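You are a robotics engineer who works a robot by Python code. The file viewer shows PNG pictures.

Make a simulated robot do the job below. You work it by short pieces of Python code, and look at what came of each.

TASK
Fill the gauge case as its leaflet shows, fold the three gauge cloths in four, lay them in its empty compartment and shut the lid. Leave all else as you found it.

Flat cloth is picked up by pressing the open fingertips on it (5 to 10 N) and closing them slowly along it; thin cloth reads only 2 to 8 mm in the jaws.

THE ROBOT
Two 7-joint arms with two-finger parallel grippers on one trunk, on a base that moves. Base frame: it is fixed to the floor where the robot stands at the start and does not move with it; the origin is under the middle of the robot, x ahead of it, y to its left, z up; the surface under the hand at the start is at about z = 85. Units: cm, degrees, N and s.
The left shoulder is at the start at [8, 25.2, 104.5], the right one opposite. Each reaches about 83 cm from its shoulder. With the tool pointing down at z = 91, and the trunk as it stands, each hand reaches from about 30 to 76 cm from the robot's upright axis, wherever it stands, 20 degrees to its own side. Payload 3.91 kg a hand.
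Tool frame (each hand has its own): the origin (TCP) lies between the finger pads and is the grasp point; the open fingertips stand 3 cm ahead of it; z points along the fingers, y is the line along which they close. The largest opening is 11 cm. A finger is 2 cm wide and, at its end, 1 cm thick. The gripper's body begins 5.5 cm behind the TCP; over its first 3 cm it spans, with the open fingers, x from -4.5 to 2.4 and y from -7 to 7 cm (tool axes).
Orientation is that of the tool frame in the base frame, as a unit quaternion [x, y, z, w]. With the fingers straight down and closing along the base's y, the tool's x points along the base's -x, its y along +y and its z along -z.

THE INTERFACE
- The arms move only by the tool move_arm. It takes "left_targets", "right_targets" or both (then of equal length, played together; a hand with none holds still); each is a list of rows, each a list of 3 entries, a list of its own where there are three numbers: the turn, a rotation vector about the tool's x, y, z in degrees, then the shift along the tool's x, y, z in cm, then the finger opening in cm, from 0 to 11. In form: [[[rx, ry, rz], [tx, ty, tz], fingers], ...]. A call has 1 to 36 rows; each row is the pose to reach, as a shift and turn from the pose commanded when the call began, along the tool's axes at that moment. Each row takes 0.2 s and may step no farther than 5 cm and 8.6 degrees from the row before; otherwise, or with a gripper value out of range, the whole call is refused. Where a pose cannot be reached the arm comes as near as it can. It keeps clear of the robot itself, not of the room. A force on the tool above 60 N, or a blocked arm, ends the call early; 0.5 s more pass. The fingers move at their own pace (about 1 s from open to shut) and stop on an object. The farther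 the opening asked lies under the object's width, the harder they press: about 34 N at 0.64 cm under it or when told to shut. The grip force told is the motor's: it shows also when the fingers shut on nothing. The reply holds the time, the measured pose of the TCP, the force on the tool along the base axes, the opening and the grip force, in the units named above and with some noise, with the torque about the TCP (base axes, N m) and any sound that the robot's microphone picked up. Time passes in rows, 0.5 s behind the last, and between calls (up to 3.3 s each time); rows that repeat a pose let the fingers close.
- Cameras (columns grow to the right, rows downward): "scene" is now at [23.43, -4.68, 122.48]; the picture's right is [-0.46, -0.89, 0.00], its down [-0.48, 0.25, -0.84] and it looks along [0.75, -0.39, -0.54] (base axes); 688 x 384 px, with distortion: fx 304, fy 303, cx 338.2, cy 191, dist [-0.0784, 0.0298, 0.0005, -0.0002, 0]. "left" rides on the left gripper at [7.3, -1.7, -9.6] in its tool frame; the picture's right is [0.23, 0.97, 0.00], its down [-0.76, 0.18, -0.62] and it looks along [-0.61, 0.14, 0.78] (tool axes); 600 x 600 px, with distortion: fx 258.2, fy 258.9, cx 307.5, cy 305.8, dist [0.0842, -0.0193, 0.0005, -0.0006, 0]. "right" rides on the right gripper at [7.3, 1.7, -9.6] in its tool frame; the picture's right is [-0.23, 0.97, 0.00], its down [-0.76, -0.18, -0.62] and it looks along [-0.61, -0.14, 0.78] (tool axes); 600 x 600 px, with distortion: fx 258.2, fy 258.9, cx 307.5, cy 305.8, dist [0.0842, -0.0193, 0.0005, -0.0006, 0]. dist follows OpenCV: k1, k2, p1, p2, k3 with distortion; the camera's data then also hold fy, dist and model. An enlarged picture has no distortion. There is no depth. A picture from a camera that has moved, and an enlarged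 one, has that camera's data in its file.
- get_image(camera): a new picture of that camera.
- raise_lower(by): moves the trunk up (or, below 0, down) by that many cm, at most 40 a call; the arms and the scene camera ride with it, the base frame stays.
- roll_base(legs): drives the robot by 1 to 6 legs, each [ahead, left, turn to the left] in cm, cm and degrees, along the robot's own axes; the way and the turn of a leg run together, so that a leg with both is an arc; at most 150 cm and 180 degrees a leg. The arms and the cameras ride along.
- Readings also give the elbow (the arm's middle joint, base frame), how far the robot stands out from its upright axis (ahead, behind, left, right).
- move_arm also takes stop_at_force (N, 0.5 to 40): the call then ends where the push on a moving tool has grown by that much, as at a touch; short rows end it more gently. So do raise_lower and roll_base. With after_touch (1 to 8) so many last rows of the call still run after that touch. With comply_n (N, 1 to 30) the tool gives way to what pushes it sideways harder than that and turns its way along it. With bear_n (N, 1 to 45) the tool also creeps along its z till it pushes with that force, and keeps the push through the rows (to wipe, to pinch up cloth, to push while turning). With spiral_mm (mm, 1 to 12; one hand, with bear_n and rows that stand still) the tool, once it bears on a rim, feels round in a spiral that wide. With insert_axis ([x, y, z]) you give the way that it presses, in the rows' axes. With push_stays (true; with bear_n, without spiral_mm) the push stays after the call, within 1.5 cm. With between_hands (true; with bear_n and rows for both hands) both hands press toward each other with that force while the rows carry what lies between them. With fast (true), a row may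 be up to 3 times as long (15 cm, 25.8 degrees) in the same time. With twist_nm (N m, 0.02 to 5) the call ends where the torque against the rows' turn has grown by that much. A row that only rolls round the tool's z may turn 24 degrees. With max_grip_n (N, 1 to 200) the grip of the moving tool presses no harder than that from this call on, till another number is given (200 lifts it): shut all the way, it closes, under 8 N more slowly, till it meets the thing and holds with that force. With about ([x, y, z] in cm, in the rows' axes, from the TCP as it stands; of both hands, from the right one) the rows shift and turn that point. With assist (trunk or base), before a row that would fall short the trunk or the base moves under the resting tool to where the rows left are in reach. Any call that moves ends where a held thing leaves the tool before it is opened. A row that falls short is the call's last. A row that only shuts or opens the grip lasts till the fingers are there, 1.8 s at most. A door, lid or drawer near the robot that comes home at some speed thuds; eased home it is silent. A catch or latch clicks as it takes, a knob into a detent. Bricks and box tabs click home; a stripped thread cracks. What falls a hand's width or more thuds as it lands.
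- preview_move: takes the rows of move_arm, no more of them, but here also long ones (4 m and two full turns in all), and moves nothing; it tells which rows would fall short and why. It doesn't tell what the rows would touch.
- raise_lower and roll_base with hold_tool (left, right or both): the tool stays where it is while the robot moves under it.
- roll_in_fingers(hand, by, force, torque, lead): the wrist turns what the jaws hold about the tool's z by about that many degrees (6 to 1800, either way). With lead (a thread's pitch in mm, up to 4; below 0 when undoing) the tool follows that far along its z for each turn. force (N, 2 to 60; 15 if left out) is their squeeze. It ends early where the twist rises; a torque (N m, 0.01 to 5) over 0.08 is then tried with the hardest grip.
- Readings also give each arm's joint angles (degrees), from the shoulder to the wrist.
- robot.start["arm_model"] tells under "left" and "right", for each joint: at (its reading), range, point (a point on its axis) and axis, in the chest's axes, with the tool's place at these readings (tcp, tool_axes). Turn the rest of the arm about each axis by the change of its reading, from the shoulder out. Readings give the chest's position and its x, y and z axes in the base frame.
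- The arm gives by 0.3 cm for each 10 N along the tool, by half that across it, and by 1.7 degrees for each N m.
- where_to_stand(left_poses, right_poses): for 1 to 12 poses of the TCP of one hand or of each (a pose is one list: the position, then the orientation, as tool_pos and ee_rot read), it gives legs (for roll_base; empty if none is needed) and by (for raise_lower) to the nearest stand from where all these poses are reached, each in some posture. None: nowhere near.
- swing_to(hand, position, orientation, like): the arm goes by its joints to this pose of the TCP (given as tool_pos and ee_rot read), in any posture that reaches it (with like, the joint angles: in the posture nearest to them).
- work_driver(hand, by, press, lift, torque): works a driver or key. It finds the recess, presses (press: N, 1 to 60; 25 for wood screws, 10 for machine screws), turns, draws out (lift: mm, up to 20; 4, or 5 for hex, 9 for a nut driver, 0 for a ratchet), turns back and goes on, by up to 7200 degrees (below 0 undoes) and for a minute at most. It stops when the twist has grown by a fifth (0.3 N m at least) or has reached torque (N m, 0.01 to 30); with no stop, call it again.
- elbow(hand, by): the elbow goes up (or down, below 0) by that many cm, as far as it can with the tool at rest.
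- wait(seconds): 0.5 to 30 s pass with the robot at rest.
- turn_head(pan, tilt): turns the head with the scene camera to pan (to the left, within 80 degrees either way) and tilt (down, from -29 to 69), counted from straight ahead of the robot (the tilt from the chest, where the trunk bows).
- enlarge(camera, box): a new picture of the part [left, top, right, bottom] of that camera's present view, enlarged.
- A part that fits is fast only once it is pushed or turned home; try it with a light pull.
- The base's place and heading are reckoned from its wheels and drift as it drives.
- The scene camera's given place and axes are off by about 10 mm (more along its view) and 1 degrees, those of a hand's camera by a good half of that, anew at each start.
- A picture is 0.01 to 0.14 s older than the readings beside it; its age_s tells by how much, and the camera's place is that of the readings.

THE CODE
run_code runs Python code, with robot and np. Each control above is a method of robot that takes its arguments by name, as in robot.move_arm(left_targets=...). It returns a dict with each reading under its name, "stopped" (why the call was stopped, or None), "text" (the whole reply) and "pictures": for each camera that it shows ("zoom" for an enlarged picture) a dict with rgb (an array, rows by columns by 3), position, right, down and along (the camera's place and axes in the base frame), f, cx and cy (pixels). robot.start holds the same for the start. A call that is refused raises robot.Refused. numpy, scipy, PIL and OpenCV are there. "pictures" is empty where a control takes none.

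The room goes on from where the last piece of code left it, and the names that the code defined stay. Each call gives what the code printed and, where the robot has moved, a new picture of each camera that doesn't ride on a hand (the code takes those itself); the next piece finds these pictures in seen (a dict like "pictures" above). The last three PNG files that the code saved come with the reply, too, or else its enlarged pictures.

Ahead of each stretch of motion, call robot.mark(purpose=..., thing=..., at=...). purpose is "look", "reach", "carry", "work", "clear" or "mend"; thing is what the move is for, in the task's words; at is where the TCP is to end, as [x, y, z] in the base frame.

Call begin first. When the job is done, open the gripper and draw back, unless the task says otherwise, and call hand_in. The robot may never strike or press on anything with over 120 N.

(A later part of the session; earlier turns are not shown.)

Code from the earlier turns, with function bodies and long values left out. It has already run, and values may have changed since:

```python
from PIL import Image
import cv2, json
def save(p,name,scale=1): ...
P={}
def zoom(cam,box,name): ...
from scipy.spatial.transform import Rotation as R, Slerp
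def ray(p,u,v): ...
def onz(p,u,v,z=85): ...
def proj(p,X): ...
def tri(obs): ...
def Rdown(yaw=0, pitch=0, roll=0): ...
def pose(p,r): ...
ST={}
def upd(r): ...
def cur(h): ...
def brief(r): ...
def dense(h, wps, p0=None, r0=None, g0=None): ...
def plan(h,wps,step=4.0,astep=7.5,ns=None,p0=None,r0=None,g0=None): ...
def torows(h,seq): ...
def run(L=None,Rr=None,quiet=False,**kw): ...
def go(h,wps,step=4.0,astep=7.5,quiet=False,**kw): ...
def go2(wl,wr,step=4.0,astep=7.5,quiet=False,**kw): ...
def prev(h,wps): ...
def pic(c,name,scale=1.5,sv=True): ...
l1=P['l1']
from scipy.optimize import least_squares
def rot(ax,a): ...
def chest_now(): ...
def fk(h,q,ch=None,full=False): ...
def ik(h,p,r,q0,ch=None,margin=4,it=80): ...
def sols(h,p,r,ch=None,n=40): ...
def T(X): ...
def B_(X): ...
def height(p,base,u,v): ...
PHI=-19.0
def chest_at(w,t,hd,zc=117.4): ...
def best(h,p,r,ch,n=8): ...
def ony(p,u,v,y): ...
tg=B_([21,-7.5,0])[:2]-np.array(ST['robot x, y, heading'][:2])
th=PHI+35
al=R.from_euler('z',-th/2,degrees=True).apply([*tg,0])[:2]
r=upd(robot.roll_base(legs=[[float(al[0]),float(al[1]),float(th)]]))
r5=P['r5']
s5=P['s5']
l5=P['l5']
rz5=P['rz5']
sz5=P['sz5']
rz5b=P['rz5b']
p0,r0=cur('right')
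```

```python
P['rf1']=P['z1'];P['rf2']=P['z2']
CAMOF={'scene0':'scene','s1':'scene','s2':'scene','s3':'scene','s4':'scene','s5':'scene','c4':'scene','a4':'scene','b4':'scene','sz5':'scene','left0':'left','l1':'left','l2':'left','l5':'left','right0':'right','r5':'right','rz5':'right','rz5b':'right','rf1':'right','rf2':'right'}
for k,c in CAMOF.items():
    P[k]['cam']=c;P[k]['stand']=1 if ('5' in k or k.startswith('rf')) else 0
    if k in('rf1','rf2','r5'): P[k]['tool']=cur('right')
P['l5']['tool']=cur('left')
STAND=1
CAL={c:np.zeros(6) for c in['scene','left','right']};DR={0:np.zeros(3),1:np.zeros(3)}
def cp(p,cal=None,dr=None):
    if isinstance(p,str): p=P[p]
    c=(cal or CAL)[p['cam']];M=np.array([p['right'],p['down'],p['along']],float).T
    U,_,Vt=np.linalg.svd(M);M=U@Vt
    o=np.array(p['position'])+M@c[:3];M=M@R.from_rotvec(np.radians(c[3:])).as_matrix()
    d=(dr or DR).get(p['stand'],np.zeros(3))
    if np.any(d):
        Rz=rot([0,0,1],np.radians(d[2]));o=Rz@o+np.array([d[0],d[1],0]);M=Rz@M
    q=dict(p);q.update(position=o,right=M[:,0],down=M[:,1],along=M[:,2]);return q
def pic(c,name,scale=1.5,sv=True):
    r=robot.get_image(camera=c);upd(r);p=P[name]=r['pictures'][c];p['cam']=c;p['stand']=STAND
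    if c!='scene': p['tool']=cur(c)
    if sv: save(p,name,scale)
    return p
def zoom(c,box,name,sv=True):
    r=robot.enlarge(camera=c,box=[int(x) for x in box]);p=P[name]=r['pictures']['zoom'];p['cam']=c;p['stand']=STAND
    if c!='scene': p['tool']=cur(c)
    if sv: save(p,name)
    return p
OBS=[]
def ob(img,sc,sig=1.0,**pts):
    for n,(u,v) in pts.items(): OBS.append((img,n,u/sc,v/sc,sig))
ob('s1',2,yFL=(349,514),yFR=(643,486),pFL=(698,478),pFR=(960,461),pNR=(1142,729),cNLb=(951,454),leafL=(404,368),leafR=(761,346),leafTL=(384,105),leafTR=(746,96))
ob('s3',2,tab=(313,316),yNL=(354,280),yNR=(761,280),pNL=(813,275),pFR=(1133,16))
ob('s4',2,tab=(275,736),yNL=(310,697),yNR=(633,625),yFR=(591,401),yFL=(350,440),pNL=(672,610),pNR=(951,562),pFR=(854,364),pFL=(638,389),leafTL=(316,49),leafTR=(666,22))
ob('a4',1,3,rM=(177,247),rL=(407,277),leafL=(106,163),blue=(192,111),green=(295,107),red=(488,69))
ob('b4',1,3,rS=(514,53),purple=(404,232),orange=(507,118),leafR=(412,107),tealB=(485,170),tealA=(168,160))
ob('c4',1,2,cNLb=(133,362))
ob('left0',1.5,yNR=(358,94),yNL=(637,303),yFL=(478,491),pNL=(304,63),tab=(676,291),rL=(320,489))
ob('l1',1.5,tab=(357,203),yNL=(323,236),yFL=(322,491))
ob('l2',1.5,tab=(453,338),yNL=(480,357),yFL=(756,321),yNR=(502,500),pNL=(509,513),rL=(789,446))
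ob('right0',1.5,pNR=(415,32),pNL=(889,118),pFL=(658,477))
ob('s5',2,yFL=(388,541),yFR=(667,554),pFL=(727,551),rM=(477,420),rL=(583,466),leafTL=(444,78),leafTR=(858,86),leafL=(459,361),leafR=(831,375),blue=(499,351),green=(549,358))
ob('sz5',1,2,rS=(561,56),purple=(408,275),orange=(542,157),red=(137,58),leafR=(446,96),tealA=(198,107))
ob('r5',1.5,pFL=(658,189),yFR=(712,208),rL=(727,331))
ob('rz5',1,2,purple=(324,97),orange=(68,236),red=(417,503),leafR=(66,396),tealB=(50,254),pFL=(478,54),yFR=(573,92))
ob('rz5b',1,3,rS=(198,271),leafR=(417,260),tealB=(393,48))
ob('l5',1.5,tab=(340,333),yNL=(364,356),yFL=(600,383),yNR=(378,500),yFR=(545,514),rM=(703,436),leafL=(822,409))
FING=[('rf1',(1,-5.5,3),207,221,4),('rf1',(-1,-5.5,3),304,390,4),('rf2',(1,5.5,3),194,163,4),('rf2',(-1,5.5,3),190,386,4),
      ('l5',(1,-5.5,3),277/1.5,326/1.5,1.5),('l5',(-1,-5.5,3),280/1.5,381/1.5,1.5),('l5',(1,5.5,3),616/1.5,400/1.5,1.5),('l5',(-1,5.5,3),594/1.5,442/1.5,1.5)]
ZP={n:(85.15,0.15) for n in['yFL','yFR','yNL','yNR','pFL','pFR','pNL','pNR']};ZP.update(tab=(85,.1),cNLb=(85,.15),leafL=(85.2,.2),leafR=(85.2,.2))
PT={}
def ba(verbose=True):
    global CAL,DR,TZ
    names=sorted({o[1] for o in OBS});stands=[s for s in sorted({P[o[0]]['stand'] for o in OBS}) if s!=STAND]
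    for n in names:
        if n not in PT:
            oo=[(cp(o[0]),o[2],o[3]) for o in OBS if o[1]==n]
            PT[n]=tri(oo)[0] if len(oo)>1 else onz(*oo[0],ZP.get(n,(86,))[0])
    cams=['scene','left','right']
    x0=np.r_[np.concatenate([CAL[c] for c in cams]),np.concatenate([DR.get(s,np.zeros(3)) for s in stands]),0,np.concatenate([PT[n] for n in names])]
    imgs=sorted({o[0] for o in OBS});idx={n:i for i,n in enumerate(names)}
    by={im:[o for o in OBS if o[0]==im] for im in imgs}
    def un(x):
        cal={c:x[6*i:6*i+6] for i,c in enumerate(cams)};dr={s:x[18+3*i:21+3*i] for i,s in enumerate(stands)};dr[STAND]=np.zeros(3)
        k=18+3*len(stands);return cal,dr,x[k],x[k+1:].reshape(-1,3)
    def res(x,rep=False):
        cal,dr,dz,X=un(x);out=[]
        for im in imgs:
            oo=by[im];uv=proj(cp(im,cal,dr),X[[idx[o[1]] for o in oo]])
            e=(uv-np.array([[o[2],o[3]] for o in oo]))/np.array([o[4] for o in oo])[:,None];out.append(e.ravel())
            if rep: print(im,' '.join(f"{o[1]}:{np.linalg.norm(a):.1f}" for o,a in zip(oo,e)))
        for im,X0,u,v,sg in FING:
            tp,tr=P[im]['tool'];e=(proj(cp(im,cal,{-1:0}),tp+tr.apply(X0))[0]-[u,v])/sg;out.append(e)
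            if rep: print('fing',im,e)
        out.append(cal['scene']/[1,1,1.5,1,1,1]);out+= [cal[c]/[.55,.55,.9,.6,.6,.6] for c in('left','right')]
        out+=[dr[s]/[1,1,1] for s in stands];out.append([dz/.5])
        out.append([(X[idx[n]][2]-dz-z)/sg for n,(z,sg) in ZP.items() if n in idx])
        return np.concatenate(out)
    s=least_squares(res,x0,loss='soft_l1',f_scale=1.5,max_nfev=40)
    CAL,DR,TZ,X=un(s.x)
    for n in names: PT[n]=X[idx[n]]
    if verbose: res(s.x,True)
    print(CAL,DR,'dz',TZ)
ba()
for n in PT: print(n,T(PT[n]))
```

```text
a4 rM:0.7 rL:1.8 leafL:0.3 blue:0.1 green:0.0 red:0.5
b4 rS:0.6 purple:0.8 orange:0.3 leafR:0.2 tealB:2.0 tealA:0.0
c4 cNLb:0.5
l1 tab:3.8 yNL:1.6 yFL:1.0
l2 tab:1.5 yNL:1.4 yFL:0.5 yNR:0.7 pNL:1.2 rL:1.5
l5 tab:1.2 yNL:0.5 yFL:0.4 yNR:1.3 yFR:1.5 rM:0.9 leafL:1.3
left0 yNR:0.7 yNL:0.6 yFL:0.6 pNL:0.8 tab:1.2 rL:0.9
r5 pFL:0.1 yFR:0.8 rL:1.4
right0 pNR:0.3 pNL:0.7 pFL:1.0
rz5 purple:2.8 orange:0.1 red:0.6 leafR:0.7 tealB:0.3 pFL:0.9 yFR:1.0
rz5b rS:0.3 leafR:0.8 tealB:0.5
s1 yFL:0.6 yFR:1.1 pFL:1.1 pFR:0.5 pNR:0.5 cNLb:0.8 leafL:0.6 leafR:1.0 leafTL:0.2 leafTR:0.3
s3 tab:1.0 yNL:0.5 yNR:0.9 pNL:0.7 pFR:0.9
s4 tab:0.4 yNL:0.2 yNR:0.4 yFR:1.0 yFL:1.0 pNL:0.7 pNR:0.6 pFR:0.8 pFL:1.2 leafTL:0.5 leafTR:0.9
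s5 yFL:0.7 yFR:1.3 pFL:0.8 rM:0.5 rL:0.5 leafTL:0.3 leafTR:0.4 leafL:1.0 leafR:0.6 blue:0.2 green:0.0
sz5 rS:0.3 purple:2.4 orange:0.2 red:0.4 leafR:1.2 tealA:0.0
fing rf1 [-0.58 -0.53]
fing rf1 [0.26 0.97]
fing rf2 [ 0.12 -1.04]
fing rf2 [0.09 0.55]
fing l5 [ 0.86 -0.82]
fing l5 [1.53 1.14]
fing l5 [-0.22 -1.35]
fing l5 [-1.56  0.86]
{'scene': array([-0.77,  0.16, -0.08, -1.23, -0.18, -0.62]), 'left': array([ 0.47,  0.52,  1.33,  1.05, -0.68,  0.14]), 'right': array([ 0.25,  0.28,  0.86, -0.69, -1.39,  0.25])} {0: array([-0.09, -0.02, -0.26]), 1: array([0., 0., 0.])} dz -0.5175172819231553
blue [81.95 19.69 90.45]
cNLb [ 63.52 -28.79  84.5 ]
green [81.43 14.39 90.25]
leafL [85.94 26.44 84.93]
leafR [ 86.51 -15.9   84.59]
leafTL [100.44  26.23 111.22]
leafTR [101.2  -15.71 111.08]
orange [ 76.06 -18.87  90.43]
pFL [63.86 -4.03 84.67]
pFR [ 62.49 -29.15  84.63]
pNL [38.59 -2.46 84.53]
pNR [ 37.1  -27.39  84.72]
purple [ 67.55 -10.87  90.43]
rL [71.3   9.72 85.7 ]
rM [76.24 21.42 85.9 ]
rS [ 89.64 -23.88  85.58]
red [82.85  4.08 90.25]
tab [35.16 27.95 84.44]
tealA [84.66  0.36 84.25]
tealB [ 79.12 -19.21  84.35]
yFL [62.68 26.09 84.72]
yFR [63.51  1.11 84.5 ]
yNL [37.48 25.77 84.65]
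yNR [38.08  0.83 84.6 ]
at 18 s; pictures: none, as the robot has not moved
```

```python
def TP(w,t,z): return B_([w,t,z])
def TR(yaw=0,pitch=0,roll=0): return Rdown(yaw+PHI,pitch,roll)
for n,(u,v,z) in dict(h25=(359,216,87.5),h28=(425,206,87.5),h32=(492,197,87.5),h16=(392,259,87.5),h22=(550,234,87.5),p1=(306,171,87.5),p2=(369,163,87.5),p3=(438,153,87.5),NLt=(140,318,89),NRt=(633,241,89),FLt=(42,160,89),FRt=(468,111,89)).items(): print(n,T(onz(cp('c4'),u,v,z)))
print(T(fk('right',ST['right_joint angles'],full=True)[2][1]))
for pit in(15,25):
    w=[(TP(67,6,100),TR(45,pit)),(TP(70.5,9,88),None),(TP(68,6,100),None),(TP(68,-30,103),TR(15,pit)),(TP(77,-66,99),TR(0,pit)),(TP(79,-66,91),None),(TP(77,-66,99),None),(TP(68,-30,103),TR(15,pit)),(TP(78,16,100),TR(45,pit)),(TP(81.5,19,90.5),None),(TP(78,16,100),None)]
    print(pit,prev('right',w))
```

```text
h25 [ 73.01 -52.45  87.5 ]
h28 [ 73.12 -58.76  87.5 ]
h32 [ 73.08 -65.22  87.5 ]
h16 [ 67.25 -51.7   87.5 ]
h22 [ 67.44 -66.35  87.5 ]
p1 [ 80.1  -51.73  87.5 ]
p2 [ 80.07 -57.95  87.5 ]
p3 [ 80.23 -65.06  87.5 ]
NLt [ 63.41 -28.22  89.  ]
NRt [ 63.65 -69.88  89.  ]
FLt [ 84.48 -28.45  89.  ]
FRt [ 84.03 -70.18  89.  ]
[ 39.1  -25.27 116.58]
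15 right hand would fall short: row 4, 8, 9, 10, 11 (row 4: joint 4 at its end (1 is at the shoulder); short by 12.5 cm and 11.0 degrees; another posture of the arm reaches the last pose; with assist the robot looks for a place from which the rows are in reach)
25 right hand would fall short: row 4, 5, 8, 9, 10, 11 (row 4: joint 4 at its end (1 is at the shoulder); short by 21.5 cm and 18.0 degrees; another posture of the arm reaches the last pose; with assist the robot looks for a place from which the rows are in reach)
at 18 s; pictures: scene
```

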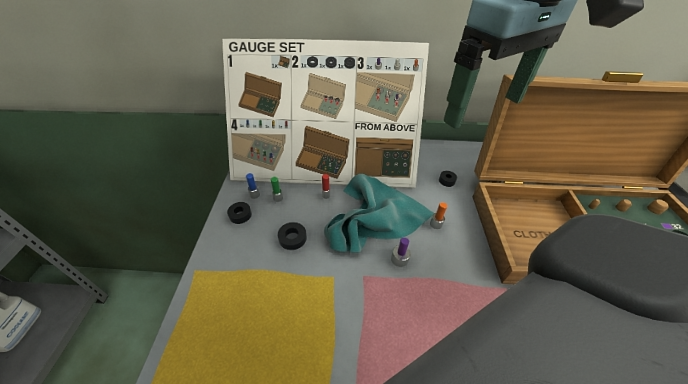

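```python
def manifold(h,q0,n=60,ds=6,sg=1):
    p,Ro=fk(h,q0);r=R.from_matrix(Ro);q=np.array(q0,float);last=None;out=[]
    for i in range(n):
        pp,Ro,pts,axs=fk(h,q,None,True);J=np.vstack([np.cross(axs,pp-pts).T,20*axs.T]);v=np.linalg.svd(J)[2][-1]
        if last is None: v=v*sg*np.sign(v[0])
        elif v@last<0: v=-v
        last=v;q2,e=ik(h,p,r,q+v*ds,margin=1)
        if e>0.05 or np.abs(q2-q).max()<0.5: break
        q=q2;out.append((q.copy(),T(pts[3])))
    return out
for sg in(1,-1):
    for q,e in manifold('right',ST['right_joint angles'],sg=sg,ds=12,n=22): print(sg,q.round(),e.round())
```

```text
1 [ 23. 128.  14. 118. 129. -82.  30.] [ 58. -46. 135.]
1 [ 25. 134.   8. 118. 133. -77.  25.] [ 56. -45. 137.]
1 [ 26. 140.   3. 118. 138. -72.  20.] [ 55. -43. 140.]
1 [ 26. 146.  -1. 118. 143. -68.  15.] [ 53. -41. 142.]
-1 [ 15. 117.  28. 118. 122. -92.  37.] [ 58. -46. 135.]
-1 [ 10. 113.  36. 118. 120. -96.  39.] [ 60. -46. 133.]
-1 [   3.  111.   45.  118.  118. -100.   41.] [ 61. -46. 130.]
-1 [  -4.  109.   53.  118.  116. -103.   43.] [ 62. -46. 129.]
-1 [ -11.  107.   62.  118.  115. -105.   44.] [ 63. -46. 127.]
-1 [ -19.  106.   71.  118.  114. -108.   45.] [ 63. -46. 126.]
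-1 [ -26.  106.   80.  118.  113. -110.   46.] [ 64. -46. 125.]
-1 [ -34.  105.   89.  118.  112. -112.   47.] [ 65. -46. 124.]
-1 [ -42.  106.   98.  118.  111. -114.   48.] [ 65. -45. 123.]
-1 [ -43.  106.   99.  118.  111. -114.   48.] [ 66. -45. 122.]
at 18 s; pictures: none, as the robot has not moved
```

```python
def sim(h,wps,q0,every=3,pr=True):
    p,Ro=fk(h,q0);seq,_=plan(h,wps,p0=p,r0=R.from_matrix(Ro));q=np.array(q0,float);worst=0
    for i,(p,r,g) in enumerate(seq):
        q,e=ik(h,p,r,q,margin=2);worst=max(worst,e)
        if pr and(i%every==0 or e>.05): print(T(p).round(),q.round(),T(fk(h,q,full=True)[2][3]).round(),round(e,2))
    return q,worst
pit=20
q0,e=ik('right',TP(68,7,98),TR(45,pit),[115,45,-105,80,85,-70,30]);print(q0,e)
w=[(TP(70.5,9,88),None),(TP(69,7,98),None),(TP(76,-30,101),TR(10,pit)),(TP(77,-65,97),TR(-5,pit)),(TP(79,-65,91),None),(TP(77,-65,97),None),(TP(76,-30,101),TR(10,pit)),(TP(78,16,99),TR(45,pit)),(TP(81.5,19,90.5),None),(TP(78,16,99),None),(TP(76,-30,101),TR(10,pit)),(TP(67,-66,98),TR(-20,pit))]
sim('right',w,q0)
```

```text
[ 123.09   41.99 -102.07  120.92   73.8   -74.38   71.55] 0.0004011441705323194
[69.  8. 95.] [ 120.   41. -104.  118.   70.  -71.   71.] [ 72. -26. 119.] 0.0
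[70.  8. 91.] [ 116.   40. -106.  114.   66.  -68.   71.] [ 73. -25. 117.] 0.0
[70.  3. 98.] [ 124.   49. -103.  124.   74.  -75.   71.] [ 72. -31. 120.] 0.0
[72. -8. 99.] [ 127.   69. -104.  134.   74.  -78.   70.] [ 68. -42. 119.] 0.0
[ 74. -19. 100.] [ 131.   90. -104.  137.   75.  -82.   62.] [ 60. -51. 117.] 0.0
[ 76. -30. 101.] [ 133.  108. -100.  133.   76.  -87.   50.] [ 52. -56. 114.] 0.0
[ 76. -42. 100.] [132. 122. -98. 125.  76. -85.  31.] [ 44. -58. 111.] 0.0
[ 77. -53.  98.] [132. 129. -96. 110.  77. -82.  15.] [ 40. -58. 110.] 0.0
[ 77. -65.  97.] [133. 128. -95.  88.  78. -79.  -1.] [ 41. -58. 110.] 0.0
[ 78. -65.  94.] [ 134.  127. -100.   86.   78.  -75.   -2.] [ 41. -58. 110.] 0.0
[ 77. -57.  98.] [132. 130. -96. 103.  77. -81.   9.] [ 40. -58. 110.] 0.0
[ 76. -46.  99.] [132. 126. -97. 120.  76. -84.  26.] [ 42. -58. 111.] 0.0
[ 76. -34. 101.] [ 133.  114. -100.  131.   76.  -86.   43.] [ 49. -57. 113.] 0.0
[ 76. -22. 101.] [ 132.   95. -104.  133.   75.  -84.   58.] [ 58. -53. 116.] 0.0
[ 77. -11. 100.] [ 130.   73. -105.  127.   76.  -79.   65.] [ 67. -44. 119.] 0.0
[ 77.   1. 100.] [ 127.   54. -104.  115.   77.  -74.   65.] [ 71. -34. 121.] 0.0
[78. 12. 99.] [ 123.   35. -103.   96.   81.  -70.   56.] [ 72. -23. 121.] 0.0
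[80. 18. 93.] [ 116.   24. -103.   78.   80.  -64.   47.] [ 71. -17. 117.] 0.0
[79. 17. 96.] [ 119.   27. -103.   83.   81.  -67.   49.] [ 72. -18. 119.] 0.0
[78.  8. 99.] [ 125.   41. -103.  103.   79.  -71.   60.] [ 72. -26. 121.] 0.0
[ 77.  -3. 100.] [ 128.   60. -105.  119.   77.  -75.   66.] [ 70. -37. 121.] 0.0
[ 77. -15. 100.] [ 132.   80. -106.  130.   75.  -80.   64.] [ 64. -47. 118.] 0.0
[ 76. -26. 101.] [ 135.  102. -104.  133.   75.  -86.   54.] [ 55. -54. 115.] 0.0
[ 74. -37. 100.] [135. 120. -99. 133.  75. -89.  42.] [ 45. -58. 111.] 0.0
[ 72. -48. 100.] [134. 135. -95. 127.  74. -89.  30.] [ 37. -58. 109.] 0.0
[ 69. -59.  99.] [133. 143. -91. 115.  74. -87.  18.] [ 33. -57. 108.] 0.0
at 18 s; pictures: none, as the robot has not moved
```

```python
qa=np.array(ST['right_joint angles'])
q0,e=ik('right',TP(68,7,100),TR(45,20),[115,45,-105,80,85,-70,30])
for t in np.linspace(0,1,11):
    p,Ro,pts,_=fk('right',qa+(q0-qa)*t,full=True);print(T(p).round(),T(pts[3]).round(),T(pts[5]).round())
```

```text
[ 72. -18. 116.] [ 58. -46. 135.] [ 72. -18. 135.]
[ 74. -21. 114.] [ 57. -49. 131.] [ 74. -23. 133.]
[ 75. -23. 111.] [ 57. -52. 126.] [ 75. -26. 130.]
[ 76. -22. 107.] [ 58. -52. 121.] [ 76. -27. 126.]
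[ 76. -19. 104.] [ 60. -51. 117.] [ 76. -25. 122.]
[ 75. -14. 102.] [ 63. -49. 114.] [ 76. -21. 119.]
[ 74.  -9. 100.] [ 66. -45. 112.] [ 75. -16. 118.]
[ 72.  -4. 100.] [ 68. -41. 112.] [ 73. -11. 117.]
[ 70.   1. 100.] [ 71. -36. 114.] [ 70.  -5. 118.]
[ 69.   5. 100.] [ 72. -31. 117.] [ 67.  -1. 118.]
[ 68.   7. 100.] [ 72. -27. 121.] [ 63.   2. 118.]
at 18 s; pictures: none, as the robot has not moved
```

```python
def mk(purpose,thing,p): robot.mark(purpose=purpose,thing=thing,at=[float(x) for x in p])
mk('reach','large ring gauge',TP(70.5,9,88))
r=upd(robot.swing_to(hand='right',position=list(TP(68,7,100)),orientation=list(TR(45,20).as_quat()),like=list(q0)));brief(r);print(ST['right_joint angles'],ST['chest position'])
pic('right','r6')
print(prev('right',w))
```

```text
t=22.7 stopped=None
 left: pos [57.9, 24.5, 112.01] q [0.837, 0.54, -0.073, 0.047] F [0.4, 0.1, -0.1] w 11.0 g 0.0
 right: pos [66.62, -15.58, 100.07] q [-0.219, 0.96, 0.04, 0.169] F [0.4, -0.5, -0.1] w 11.0 g 0.1
[122.1, 42.6, -97.1, 121.0, 75.7, -78.2, 70.4] [20.37, -12.93, 117.4]
every row is in reach
at 23 s; pictures: scene, r6.png
```

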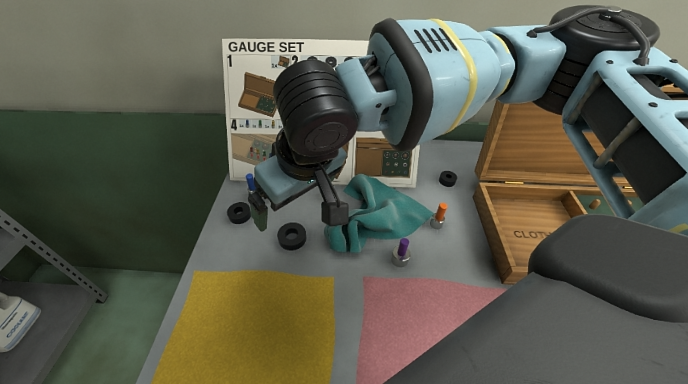

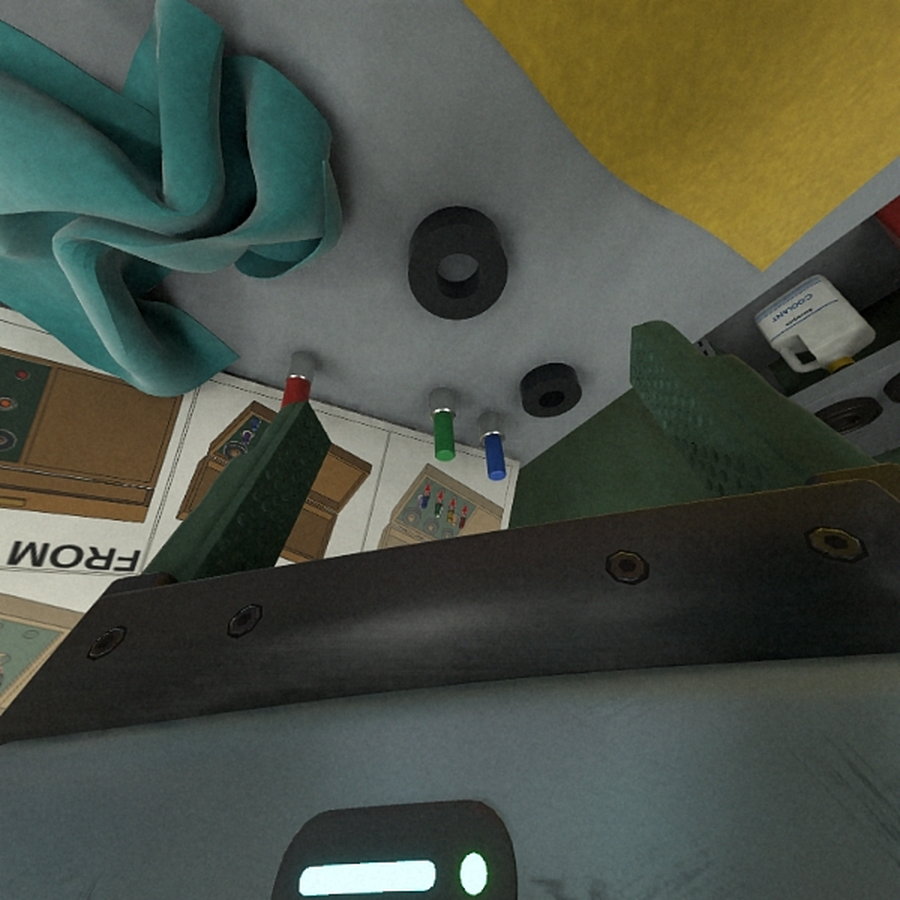

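```python
def overlay(name,pts,out=None,scale=1,col=(255,0,0)):
    p=cp(name);im=cv2.resize(P[name]['rgb'],None,fx=scale,fy=scale,interpolation=cv2.INTER_CUBIC).copy()
    for X in pts:
        X=np.atleast_2d(X);uv=(proj(p,X)+.5)*scale-.5
        if len(X)==1: cv2.drawMarker(im,tuple(int(round(a)) for a in uv[0]),col,cv2.MARKER_CROSS,9,1)
        else: cv2.polylines(im,[np.round(uv*16).astype(np.int32)],False,col,1,cv2.LINE_AA,4)
    Image.fromarray(im).save((out or name)+'.png')
def circ(c,r,n=48,Rm=None):
    a=np.linspace(0,2*np.pi,n+1);d=np.stack([r*np.cos(a),r*np.sin(a),0*a],1)
    return np.array(c)+(d if Rm is None else Rm.apply(d))
def bright(name,g=0.55):
    im=(255*(P[name]['rgb']/255.)**g).astype(np.uint8);Image.fromarray(im).save(name+'.png')
zoom('right',[255,125,355,225],'r6a');bright('r6a')
zoom('right',[275,230,395,350],'r6b');bright('r6b')
```

```text
at 23 s; pictures: r6a.png, r6b.png
```

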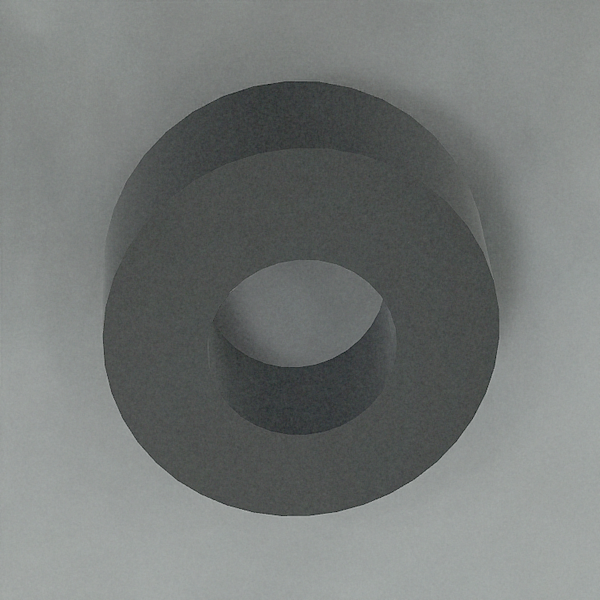

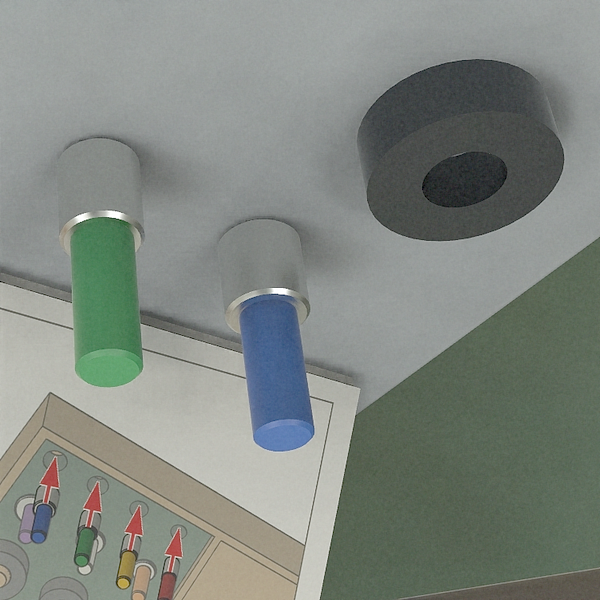

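```python
ob('r6a',1,5,rL=(302,348))
ob('r6b',1,3,rM=(465,180),green=(109,371),blue=(284,437),leafL=(360,388))
ob('r6',1.5,yFL=(763,271),tealA=(241,359))
# plug and ring tops lie a known way over the bench
ba(False)
for n in ['rL','rM','rS','green','blue','red','orange','purple','yFL']: print(n,T(PT[n]))
def fitcirc(img,uv,z):
    X=np.array([onz(cp(img),u,v,z) for u,v in uv]);A=np.c_[2*X[:,:2],np.ones(len(X))];s=np.linalg.lstsq(A,(X[:,:2]**2).sum(1),rcond=None)[0]
    r=np.sqrt(s[2]+s[0]**2+s[1]**2);return np.array([s[0],s[1],z]),r,np.std(np.linalg.norm(X[:,:2]-s[:2],axis=1))
top=[(302,148),(103,340),(499,325),(297,516),(170,195),(440,465)];bot=[(302,81),(170,134),(430,128)];inn=[(302,434),(208,350),(396,340),(302,260)]
for z in(85.9,86.2,86.5): 
    c,r_,e=fitcirc('r6a',top,z);print(z,T(c),r_,e,fitcirc('r6a',inn,z)[1],[ (round(z-hh,1),round(np.linalg.norm(onz(cp('r6a'),302,81,z-hh)[:2]-c[:2]),2)) for hh in(1.4,1.6,1.8)])
for z in (84.4,84.7,85): print('green body',z,fitcirc('r6b',[(57,180),(100,139),(142,176),(70,150),(128,147)],z)[:2], 'blue',fitcirc('r6b',[(217,254),(260,219),(302,250),(232,227),(288,227)],z)[:2])
```

```text
{'scene': array([-0.76,  0.07, -0.32, -1.12, -0.27, -0.4 ]), 'left': array([ 0.43,  0.53,  1.12,  0.77, -0.64,  0.36]), 'right': array([ 0.08,  0.32,  0.87, -0.5 , -0.77,  0.48])} {0: array([-0.02,  0.18, -0.4 ]), 1: array([0., 0., 0.])} dz -0.0954343832998726
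rL [71.07  9.78 86.25]
rM [76.11 21.47 86.68]
rS [ 88.83 -23.5   86.49]
green [81.21 14.34 91.01]
blue [81.91 19.66 91.13]
red [82.46  4.06 90.87]
orange [ 75.75 -18.69  90.95]
purple [ 67.39 -10.75  90.86]
yFL [62.66 26.21 85.26]
85.9 [71.27  9.95 85.9 ] 2.855193304604127 0.03741609930732038 1.3499495077666073 [(84.5, np.float64(2.97)), (84.3, np.float64(2.87)), (84.1, np.float64(2.77))]
86.2 [71.11  9.83 86.2 ] 2.813262062235143 0.036866608130637316 1.3301242091051328 [(84.8, np.float64(2.91)), (84.6, np.float64(2.82)), (84.4, np.float64(2.72))]
86.5 [70.95  9.7  86.5 ] 2.7713308198634254 0.03631711695395861 1.3102989104444562 [(85.1, np.float64(2.86)), (84.9, np.float64(2.76)), (84.7, np.float64(2.66))]
green body 84.4 (array([ 82.38, -12.57,  84.4 ]), np.float64(1.124123847689356)) blue (array([85.01, -7.57, 84.4 ]), np.float64(1.2207971566386093))
green body 84.7 (array([ 82.04, -12.64,  84.7 ]), np.float64(1.108744329295328)) blue (array([84.64, -7.72, 84.7 ]), np.float64(1.2040950180248398))
green body 85 (array([ 81.7 , -12.72,  85.  ]), np.float64(1.0933648108994032)) blue (array([84.26, -7.86, 85.  ]), np.float64(1.1873928794114494))
at 23 s; pictures: none, as the robot has not moved
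```

```python
def tcp_for_tip(tip,r): return np.array(tip)-r.apply([0,0,3])
rg=TR(45,20);fw=B_([np.cos(np.radians(45)),np.sin(np.radians(45)),0])
g=tcp_for_tip(TP(70.95,9.7,85.25)+0.2*fw,rg)
mk('reach','large ring gauge',g)
r=go('right',[(g+[0,0,4],rg,7.5),(g+[0,0,1.0],rg,7.5,1.5)])
pic('right','r7')
p0,_=cur('right')
seq=[(g+[0,0,z],rg,7.5) for z in(0.7,0.4,0.1,-0.2,-0.5)]
rows=torows('right',seq)+[[[0,0,0],[float(x) for x in rg.inv().apply([0,0,0.3])],7.5]]
```

```text
t=24.2 stopped=None
 left: pos [57.91, 24.52, 112.02] q [0.837, 0.54, -0.073, 0.047] F [0.3, 0.0, -0.4] w 11.0 g 0.0
 right: pos [69.52, -14.24, 88.99] q [-0.222, 0.959, 0.039, 0.171] F [0.3, 0.0, 0.0] w 7.51 g 0.0
 right joints allow a turn about the tool's z of: [110.0, -260.0]
at 24 s; pictures: scene, r7.png
```

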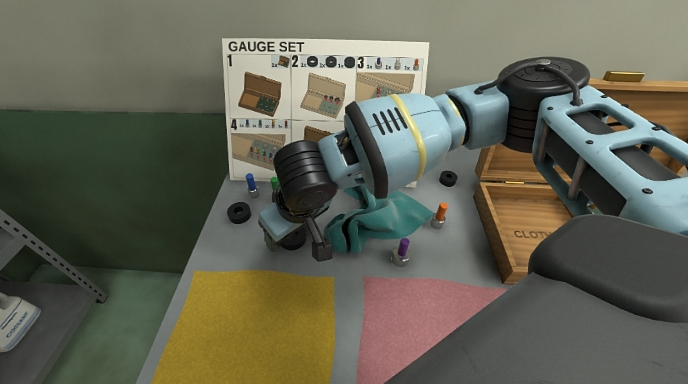

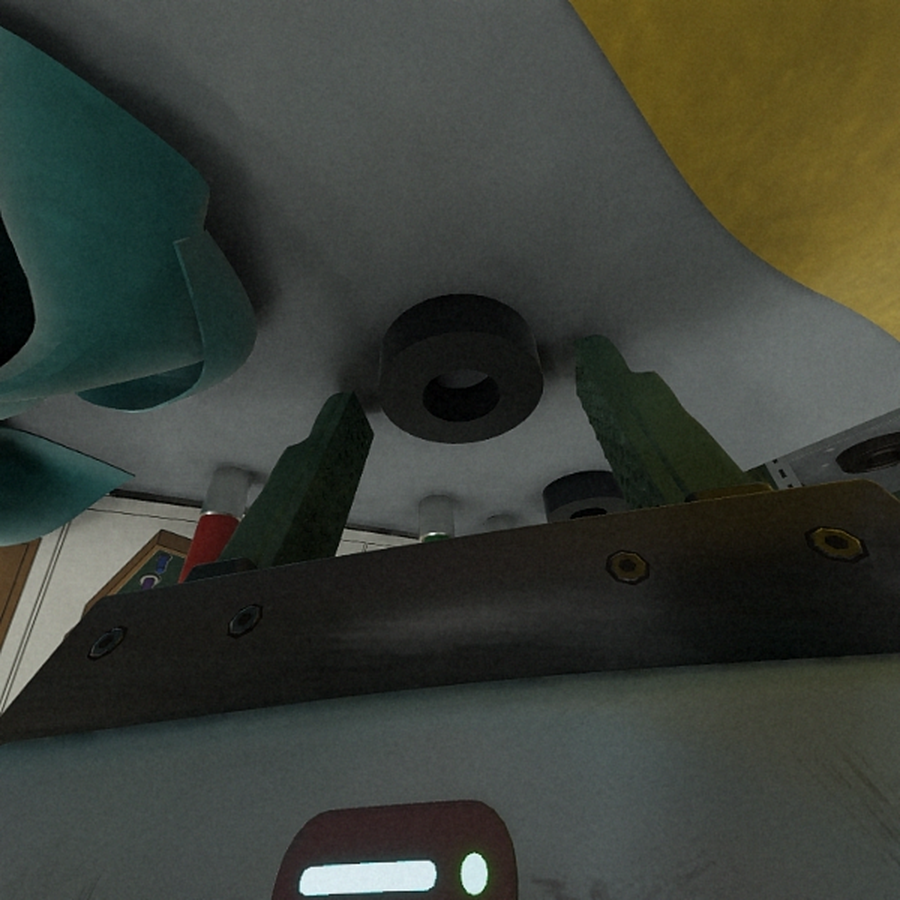

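```python
zoom('right',[220,170,400,350],'r7a');bright('r7a',.45)
overlay('r7',[circ(TP(70.95,9.7,86.5),2.77),circ(TP(70.95,9.7,86.5),1.31),circ(TP(70.95,9.7,84.9),2.77)],scale=1.5)
```

```text
at 24 s; pictures: r7a.png, r7.png
```

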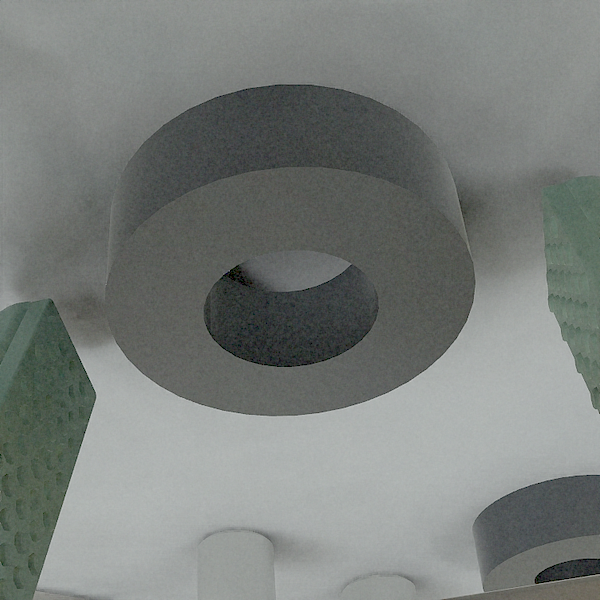

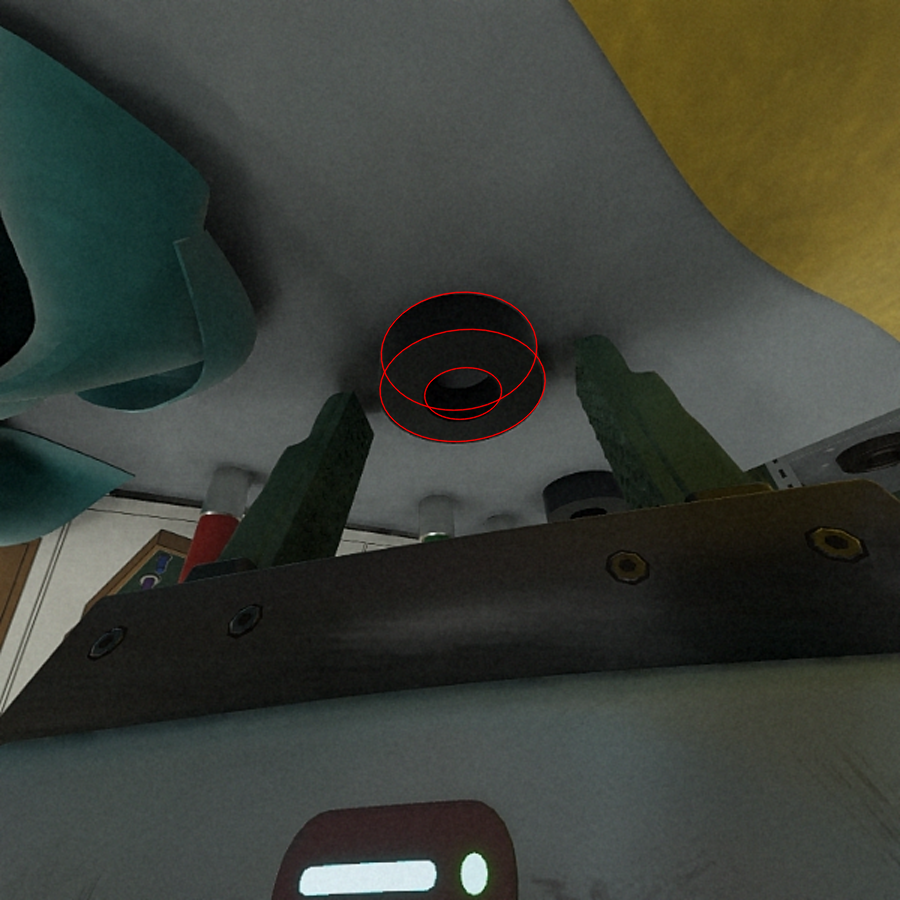

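```python
ob('r7a',1,3,rL=(291,311))
r=upd(robot.move_arm(right_targets=rows,stop_at_force=3,after_touch=1));brief(r)
p,rr_=cur('right');print('low corner z',(p+rr_.apply([1,0,3]))[2])
```

```text
t=26.0 stopped=None
 left: pos [57.89, 24.51, 112.01] q [0.837, 0.54, -0.073, 0.047] F [0.3, -0.1, -0.3] w 11.0 g 0.0
 right: pos [69.46, -14.28, 90.35] q [-0.222, 0.96, 0.036, 0.169] F [0.2, -0.4, -0.2] w 7.51 g 0.0
 right joints allow a turn about the tool's z of: [110.0, -250.0] | a touch in row 3; it went on from row 6
low corner z 87.18879745108873
at 26 s; pictures: scene
```

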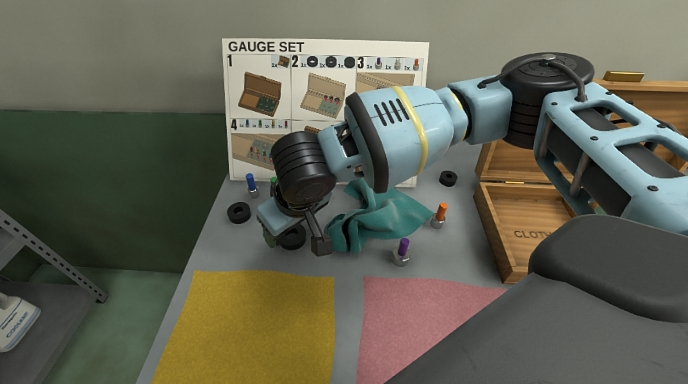

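```python
g2=g.copy();g2[2]=88.6
r=go('right',[(g2+[0,0,.5],rg,7.5,1.3),(g2,rg,7.5,.5),(g2,rg),(g2,rg)]);print(r['right_wrist_torque'])
zoom('right',[200,190,420,330],'r8a');bright('r8a',.45)
```

```text
t=26.9 stopped=None
 left: pos [57.89, 24.51, 112.02] q [0.837, 0.54, -0.073, 0.047] F [0.3, 0.0, -0.3] w 11.0 g 0.0
 right: pos [69.5, -14.26, 88.62] q [-0.221, 0.959, 0.04, 0.171] F [0.4, -0.9, 0.8] w 7.51 g 0.1
 right joints allow a turn about the tool's z of: [110.0, -260.0]
[0.13, 0.06, 0.03]
at 27 s; pictures: scene, r8a.png
```

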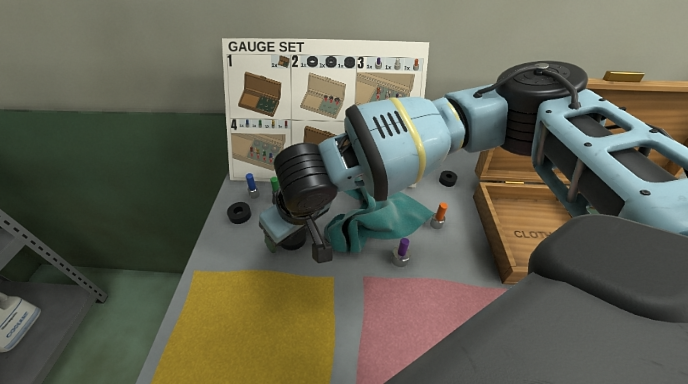

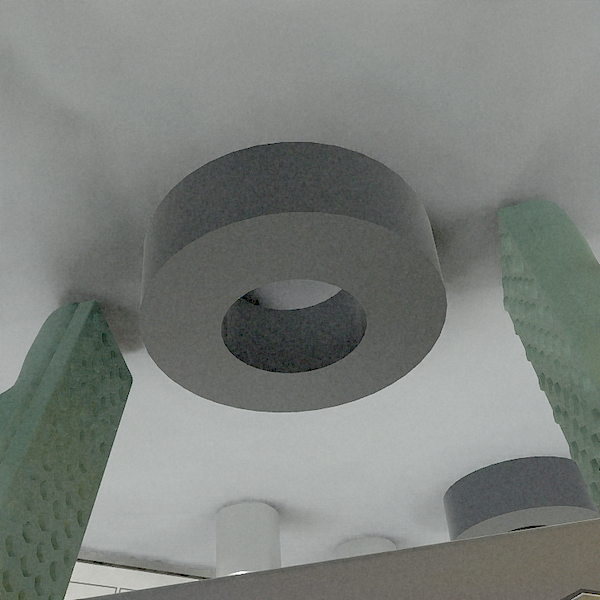

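```python
g2[2]=88.72
r=go('right',[(g2,rg,4.6)]);
zoom('right',[200,190,420,330],'r9a');bright('r9a',.45)
mk('carry','large ring gauge',TP(79,-65,91))
r=go('right',[(g2+[0,0,3],rg,4.6,1.5),(TP(70,6,98),None)]);print(r['right_wrist_torque'])
zoom('right',[200,190,420,330],'r10a');bright('r10a',.45)
```

```text
t=27.9 stopped=None
 left: pos [57.91, 24.51, 112.01] q [0.837, 0.54, -0.073, 0.047] F [0.3, -0.1, -0.3] w 11.0 g 0.1
 right: pos [69.52, -14.27, 88.68] q [-0.224, 0.959, 0.042, 0.167] F [-0.1, -0.6, -0.4] w 5.36 g 34.1
 right joints allow a turn about the tool's z of: [110.0, -260.0]
t=29.4 stopped=None
 left: pos [57.91, 24.53, 111.97] q [0.837, 0.54, -0.073, 0.047] F [0.5, -0.2, -0.4] w 11.0 g 0.0
 right: pos [68.03, -17.09, 98.06] q [-0.221, 0.959, 0.039, 0.171] F [-0.2, -0.4, -2.6] w 5.35 g 34.2
 right joints allow a turn about the tool's z of: [110.0, -240.0]
[0.07, -0.05, 0.02]
at 29 s; pictures: scene, r9a.png, r10a.png
```

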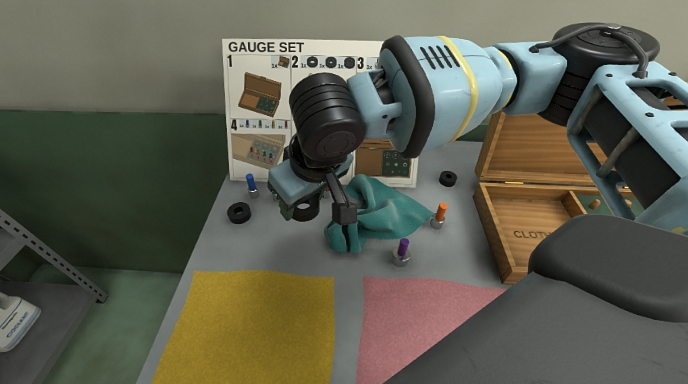

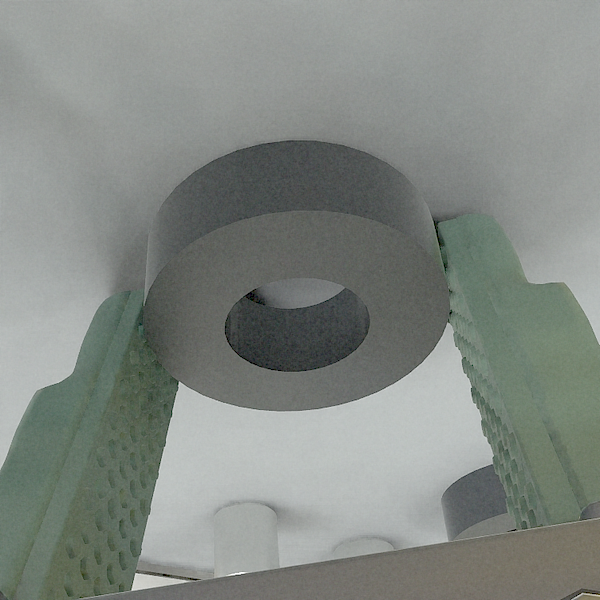

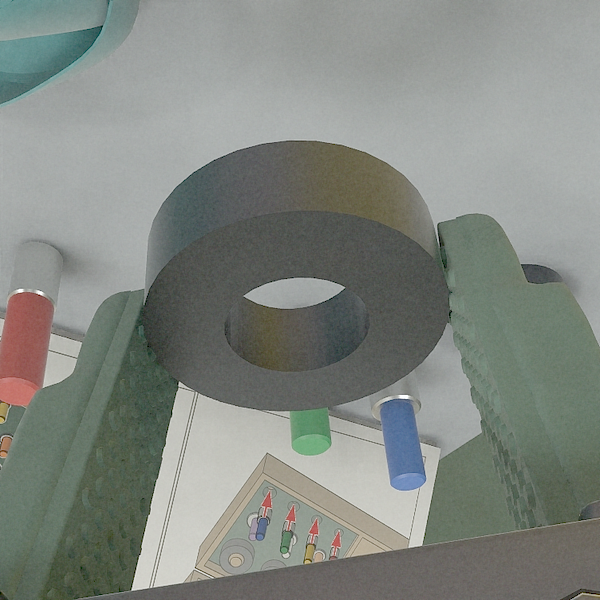

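```python
r=go('right',[(TP(75,-12,101),TR(25,20)),(TP(76,-32,101),TR(8,20)),(TP(73,-54,101),TR(0,20))]);print(ST['right_joint angles'],T(ST['right_elbow']))
pic('right','r11')
```

```text
t=33.3 stopped=None
 left: pos [57.93, 24.49, 112.09] q [0.837, 0.54, -0.072, 0.047] F [0.3, -0.1, -0.2] w 11.0 g 0.1
 right: pos [51.52, -74.91, 101.27] q [0.159, 0.972, -0.03, 0.172] F [-0.4, 0.1, -2.1] w 5.35 g 33.9
 right joints allow a turn about the tool's z of: [160.0, -180.0]
[127.9, 134.4, -88.2, 114.5, 81.0, -85.3, 13.1] [ 36.96 -58.25 111.52]
at 33 s; pictures: scene, r11.png
```

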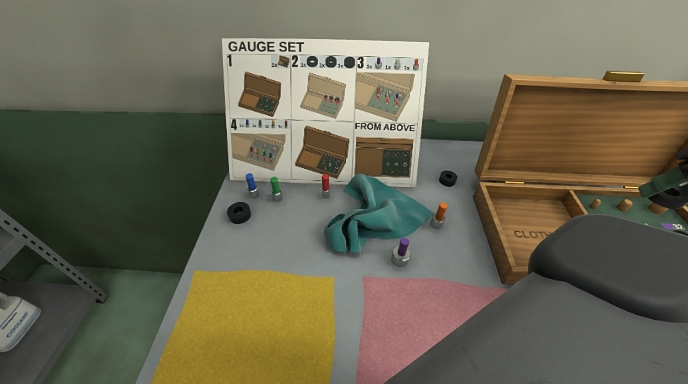

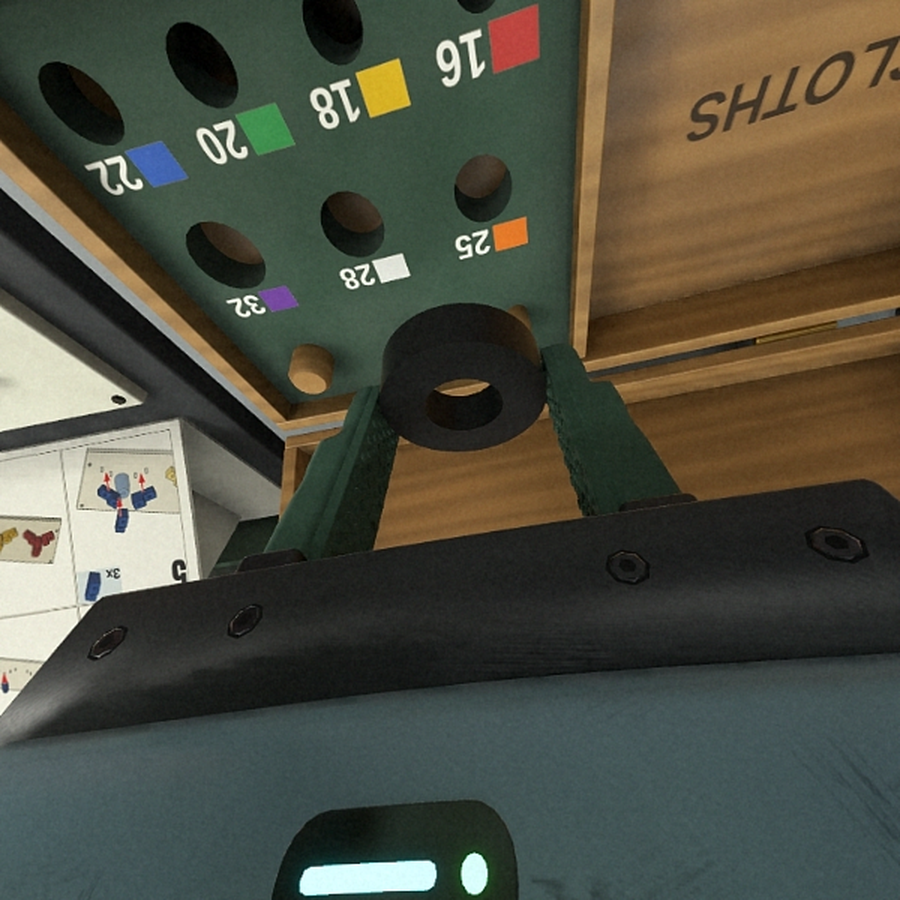

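```python
zoom('right',[160,200,260,300],'r11a');bright('r11a',.7)
r=go('right',[(TP(77.5,-64.5,97),TR(0,20))]);print(ST['right_joint angles'])
pic('right','r12')
zoom('right',[200,130,420,350],'r12a');bright('r12a',.6)
```

```text
t=34.6 stopped=None
 left: pos [57.94, 24.48, 112.04] q [0.837, 0.54, -0.073, 0.047] F [0.2, -0.1, -0.6] w 11.0 g 0.1
 right: pos [52.24, -86.18, 96.91] q [0.164, 0.971, -0.03, 0.172] F [-0.2, -0.5, -2.6] w 5.35 g 34.0
 right joints allow a turn about the tool's z of: [180.0, -160.0]
[128.7, 128.0, -93.9, 87.8, 82.7, -77.0, -5.9]
at 35 s; pictures: scene, r11a.png, r12.png, r12a.png
```

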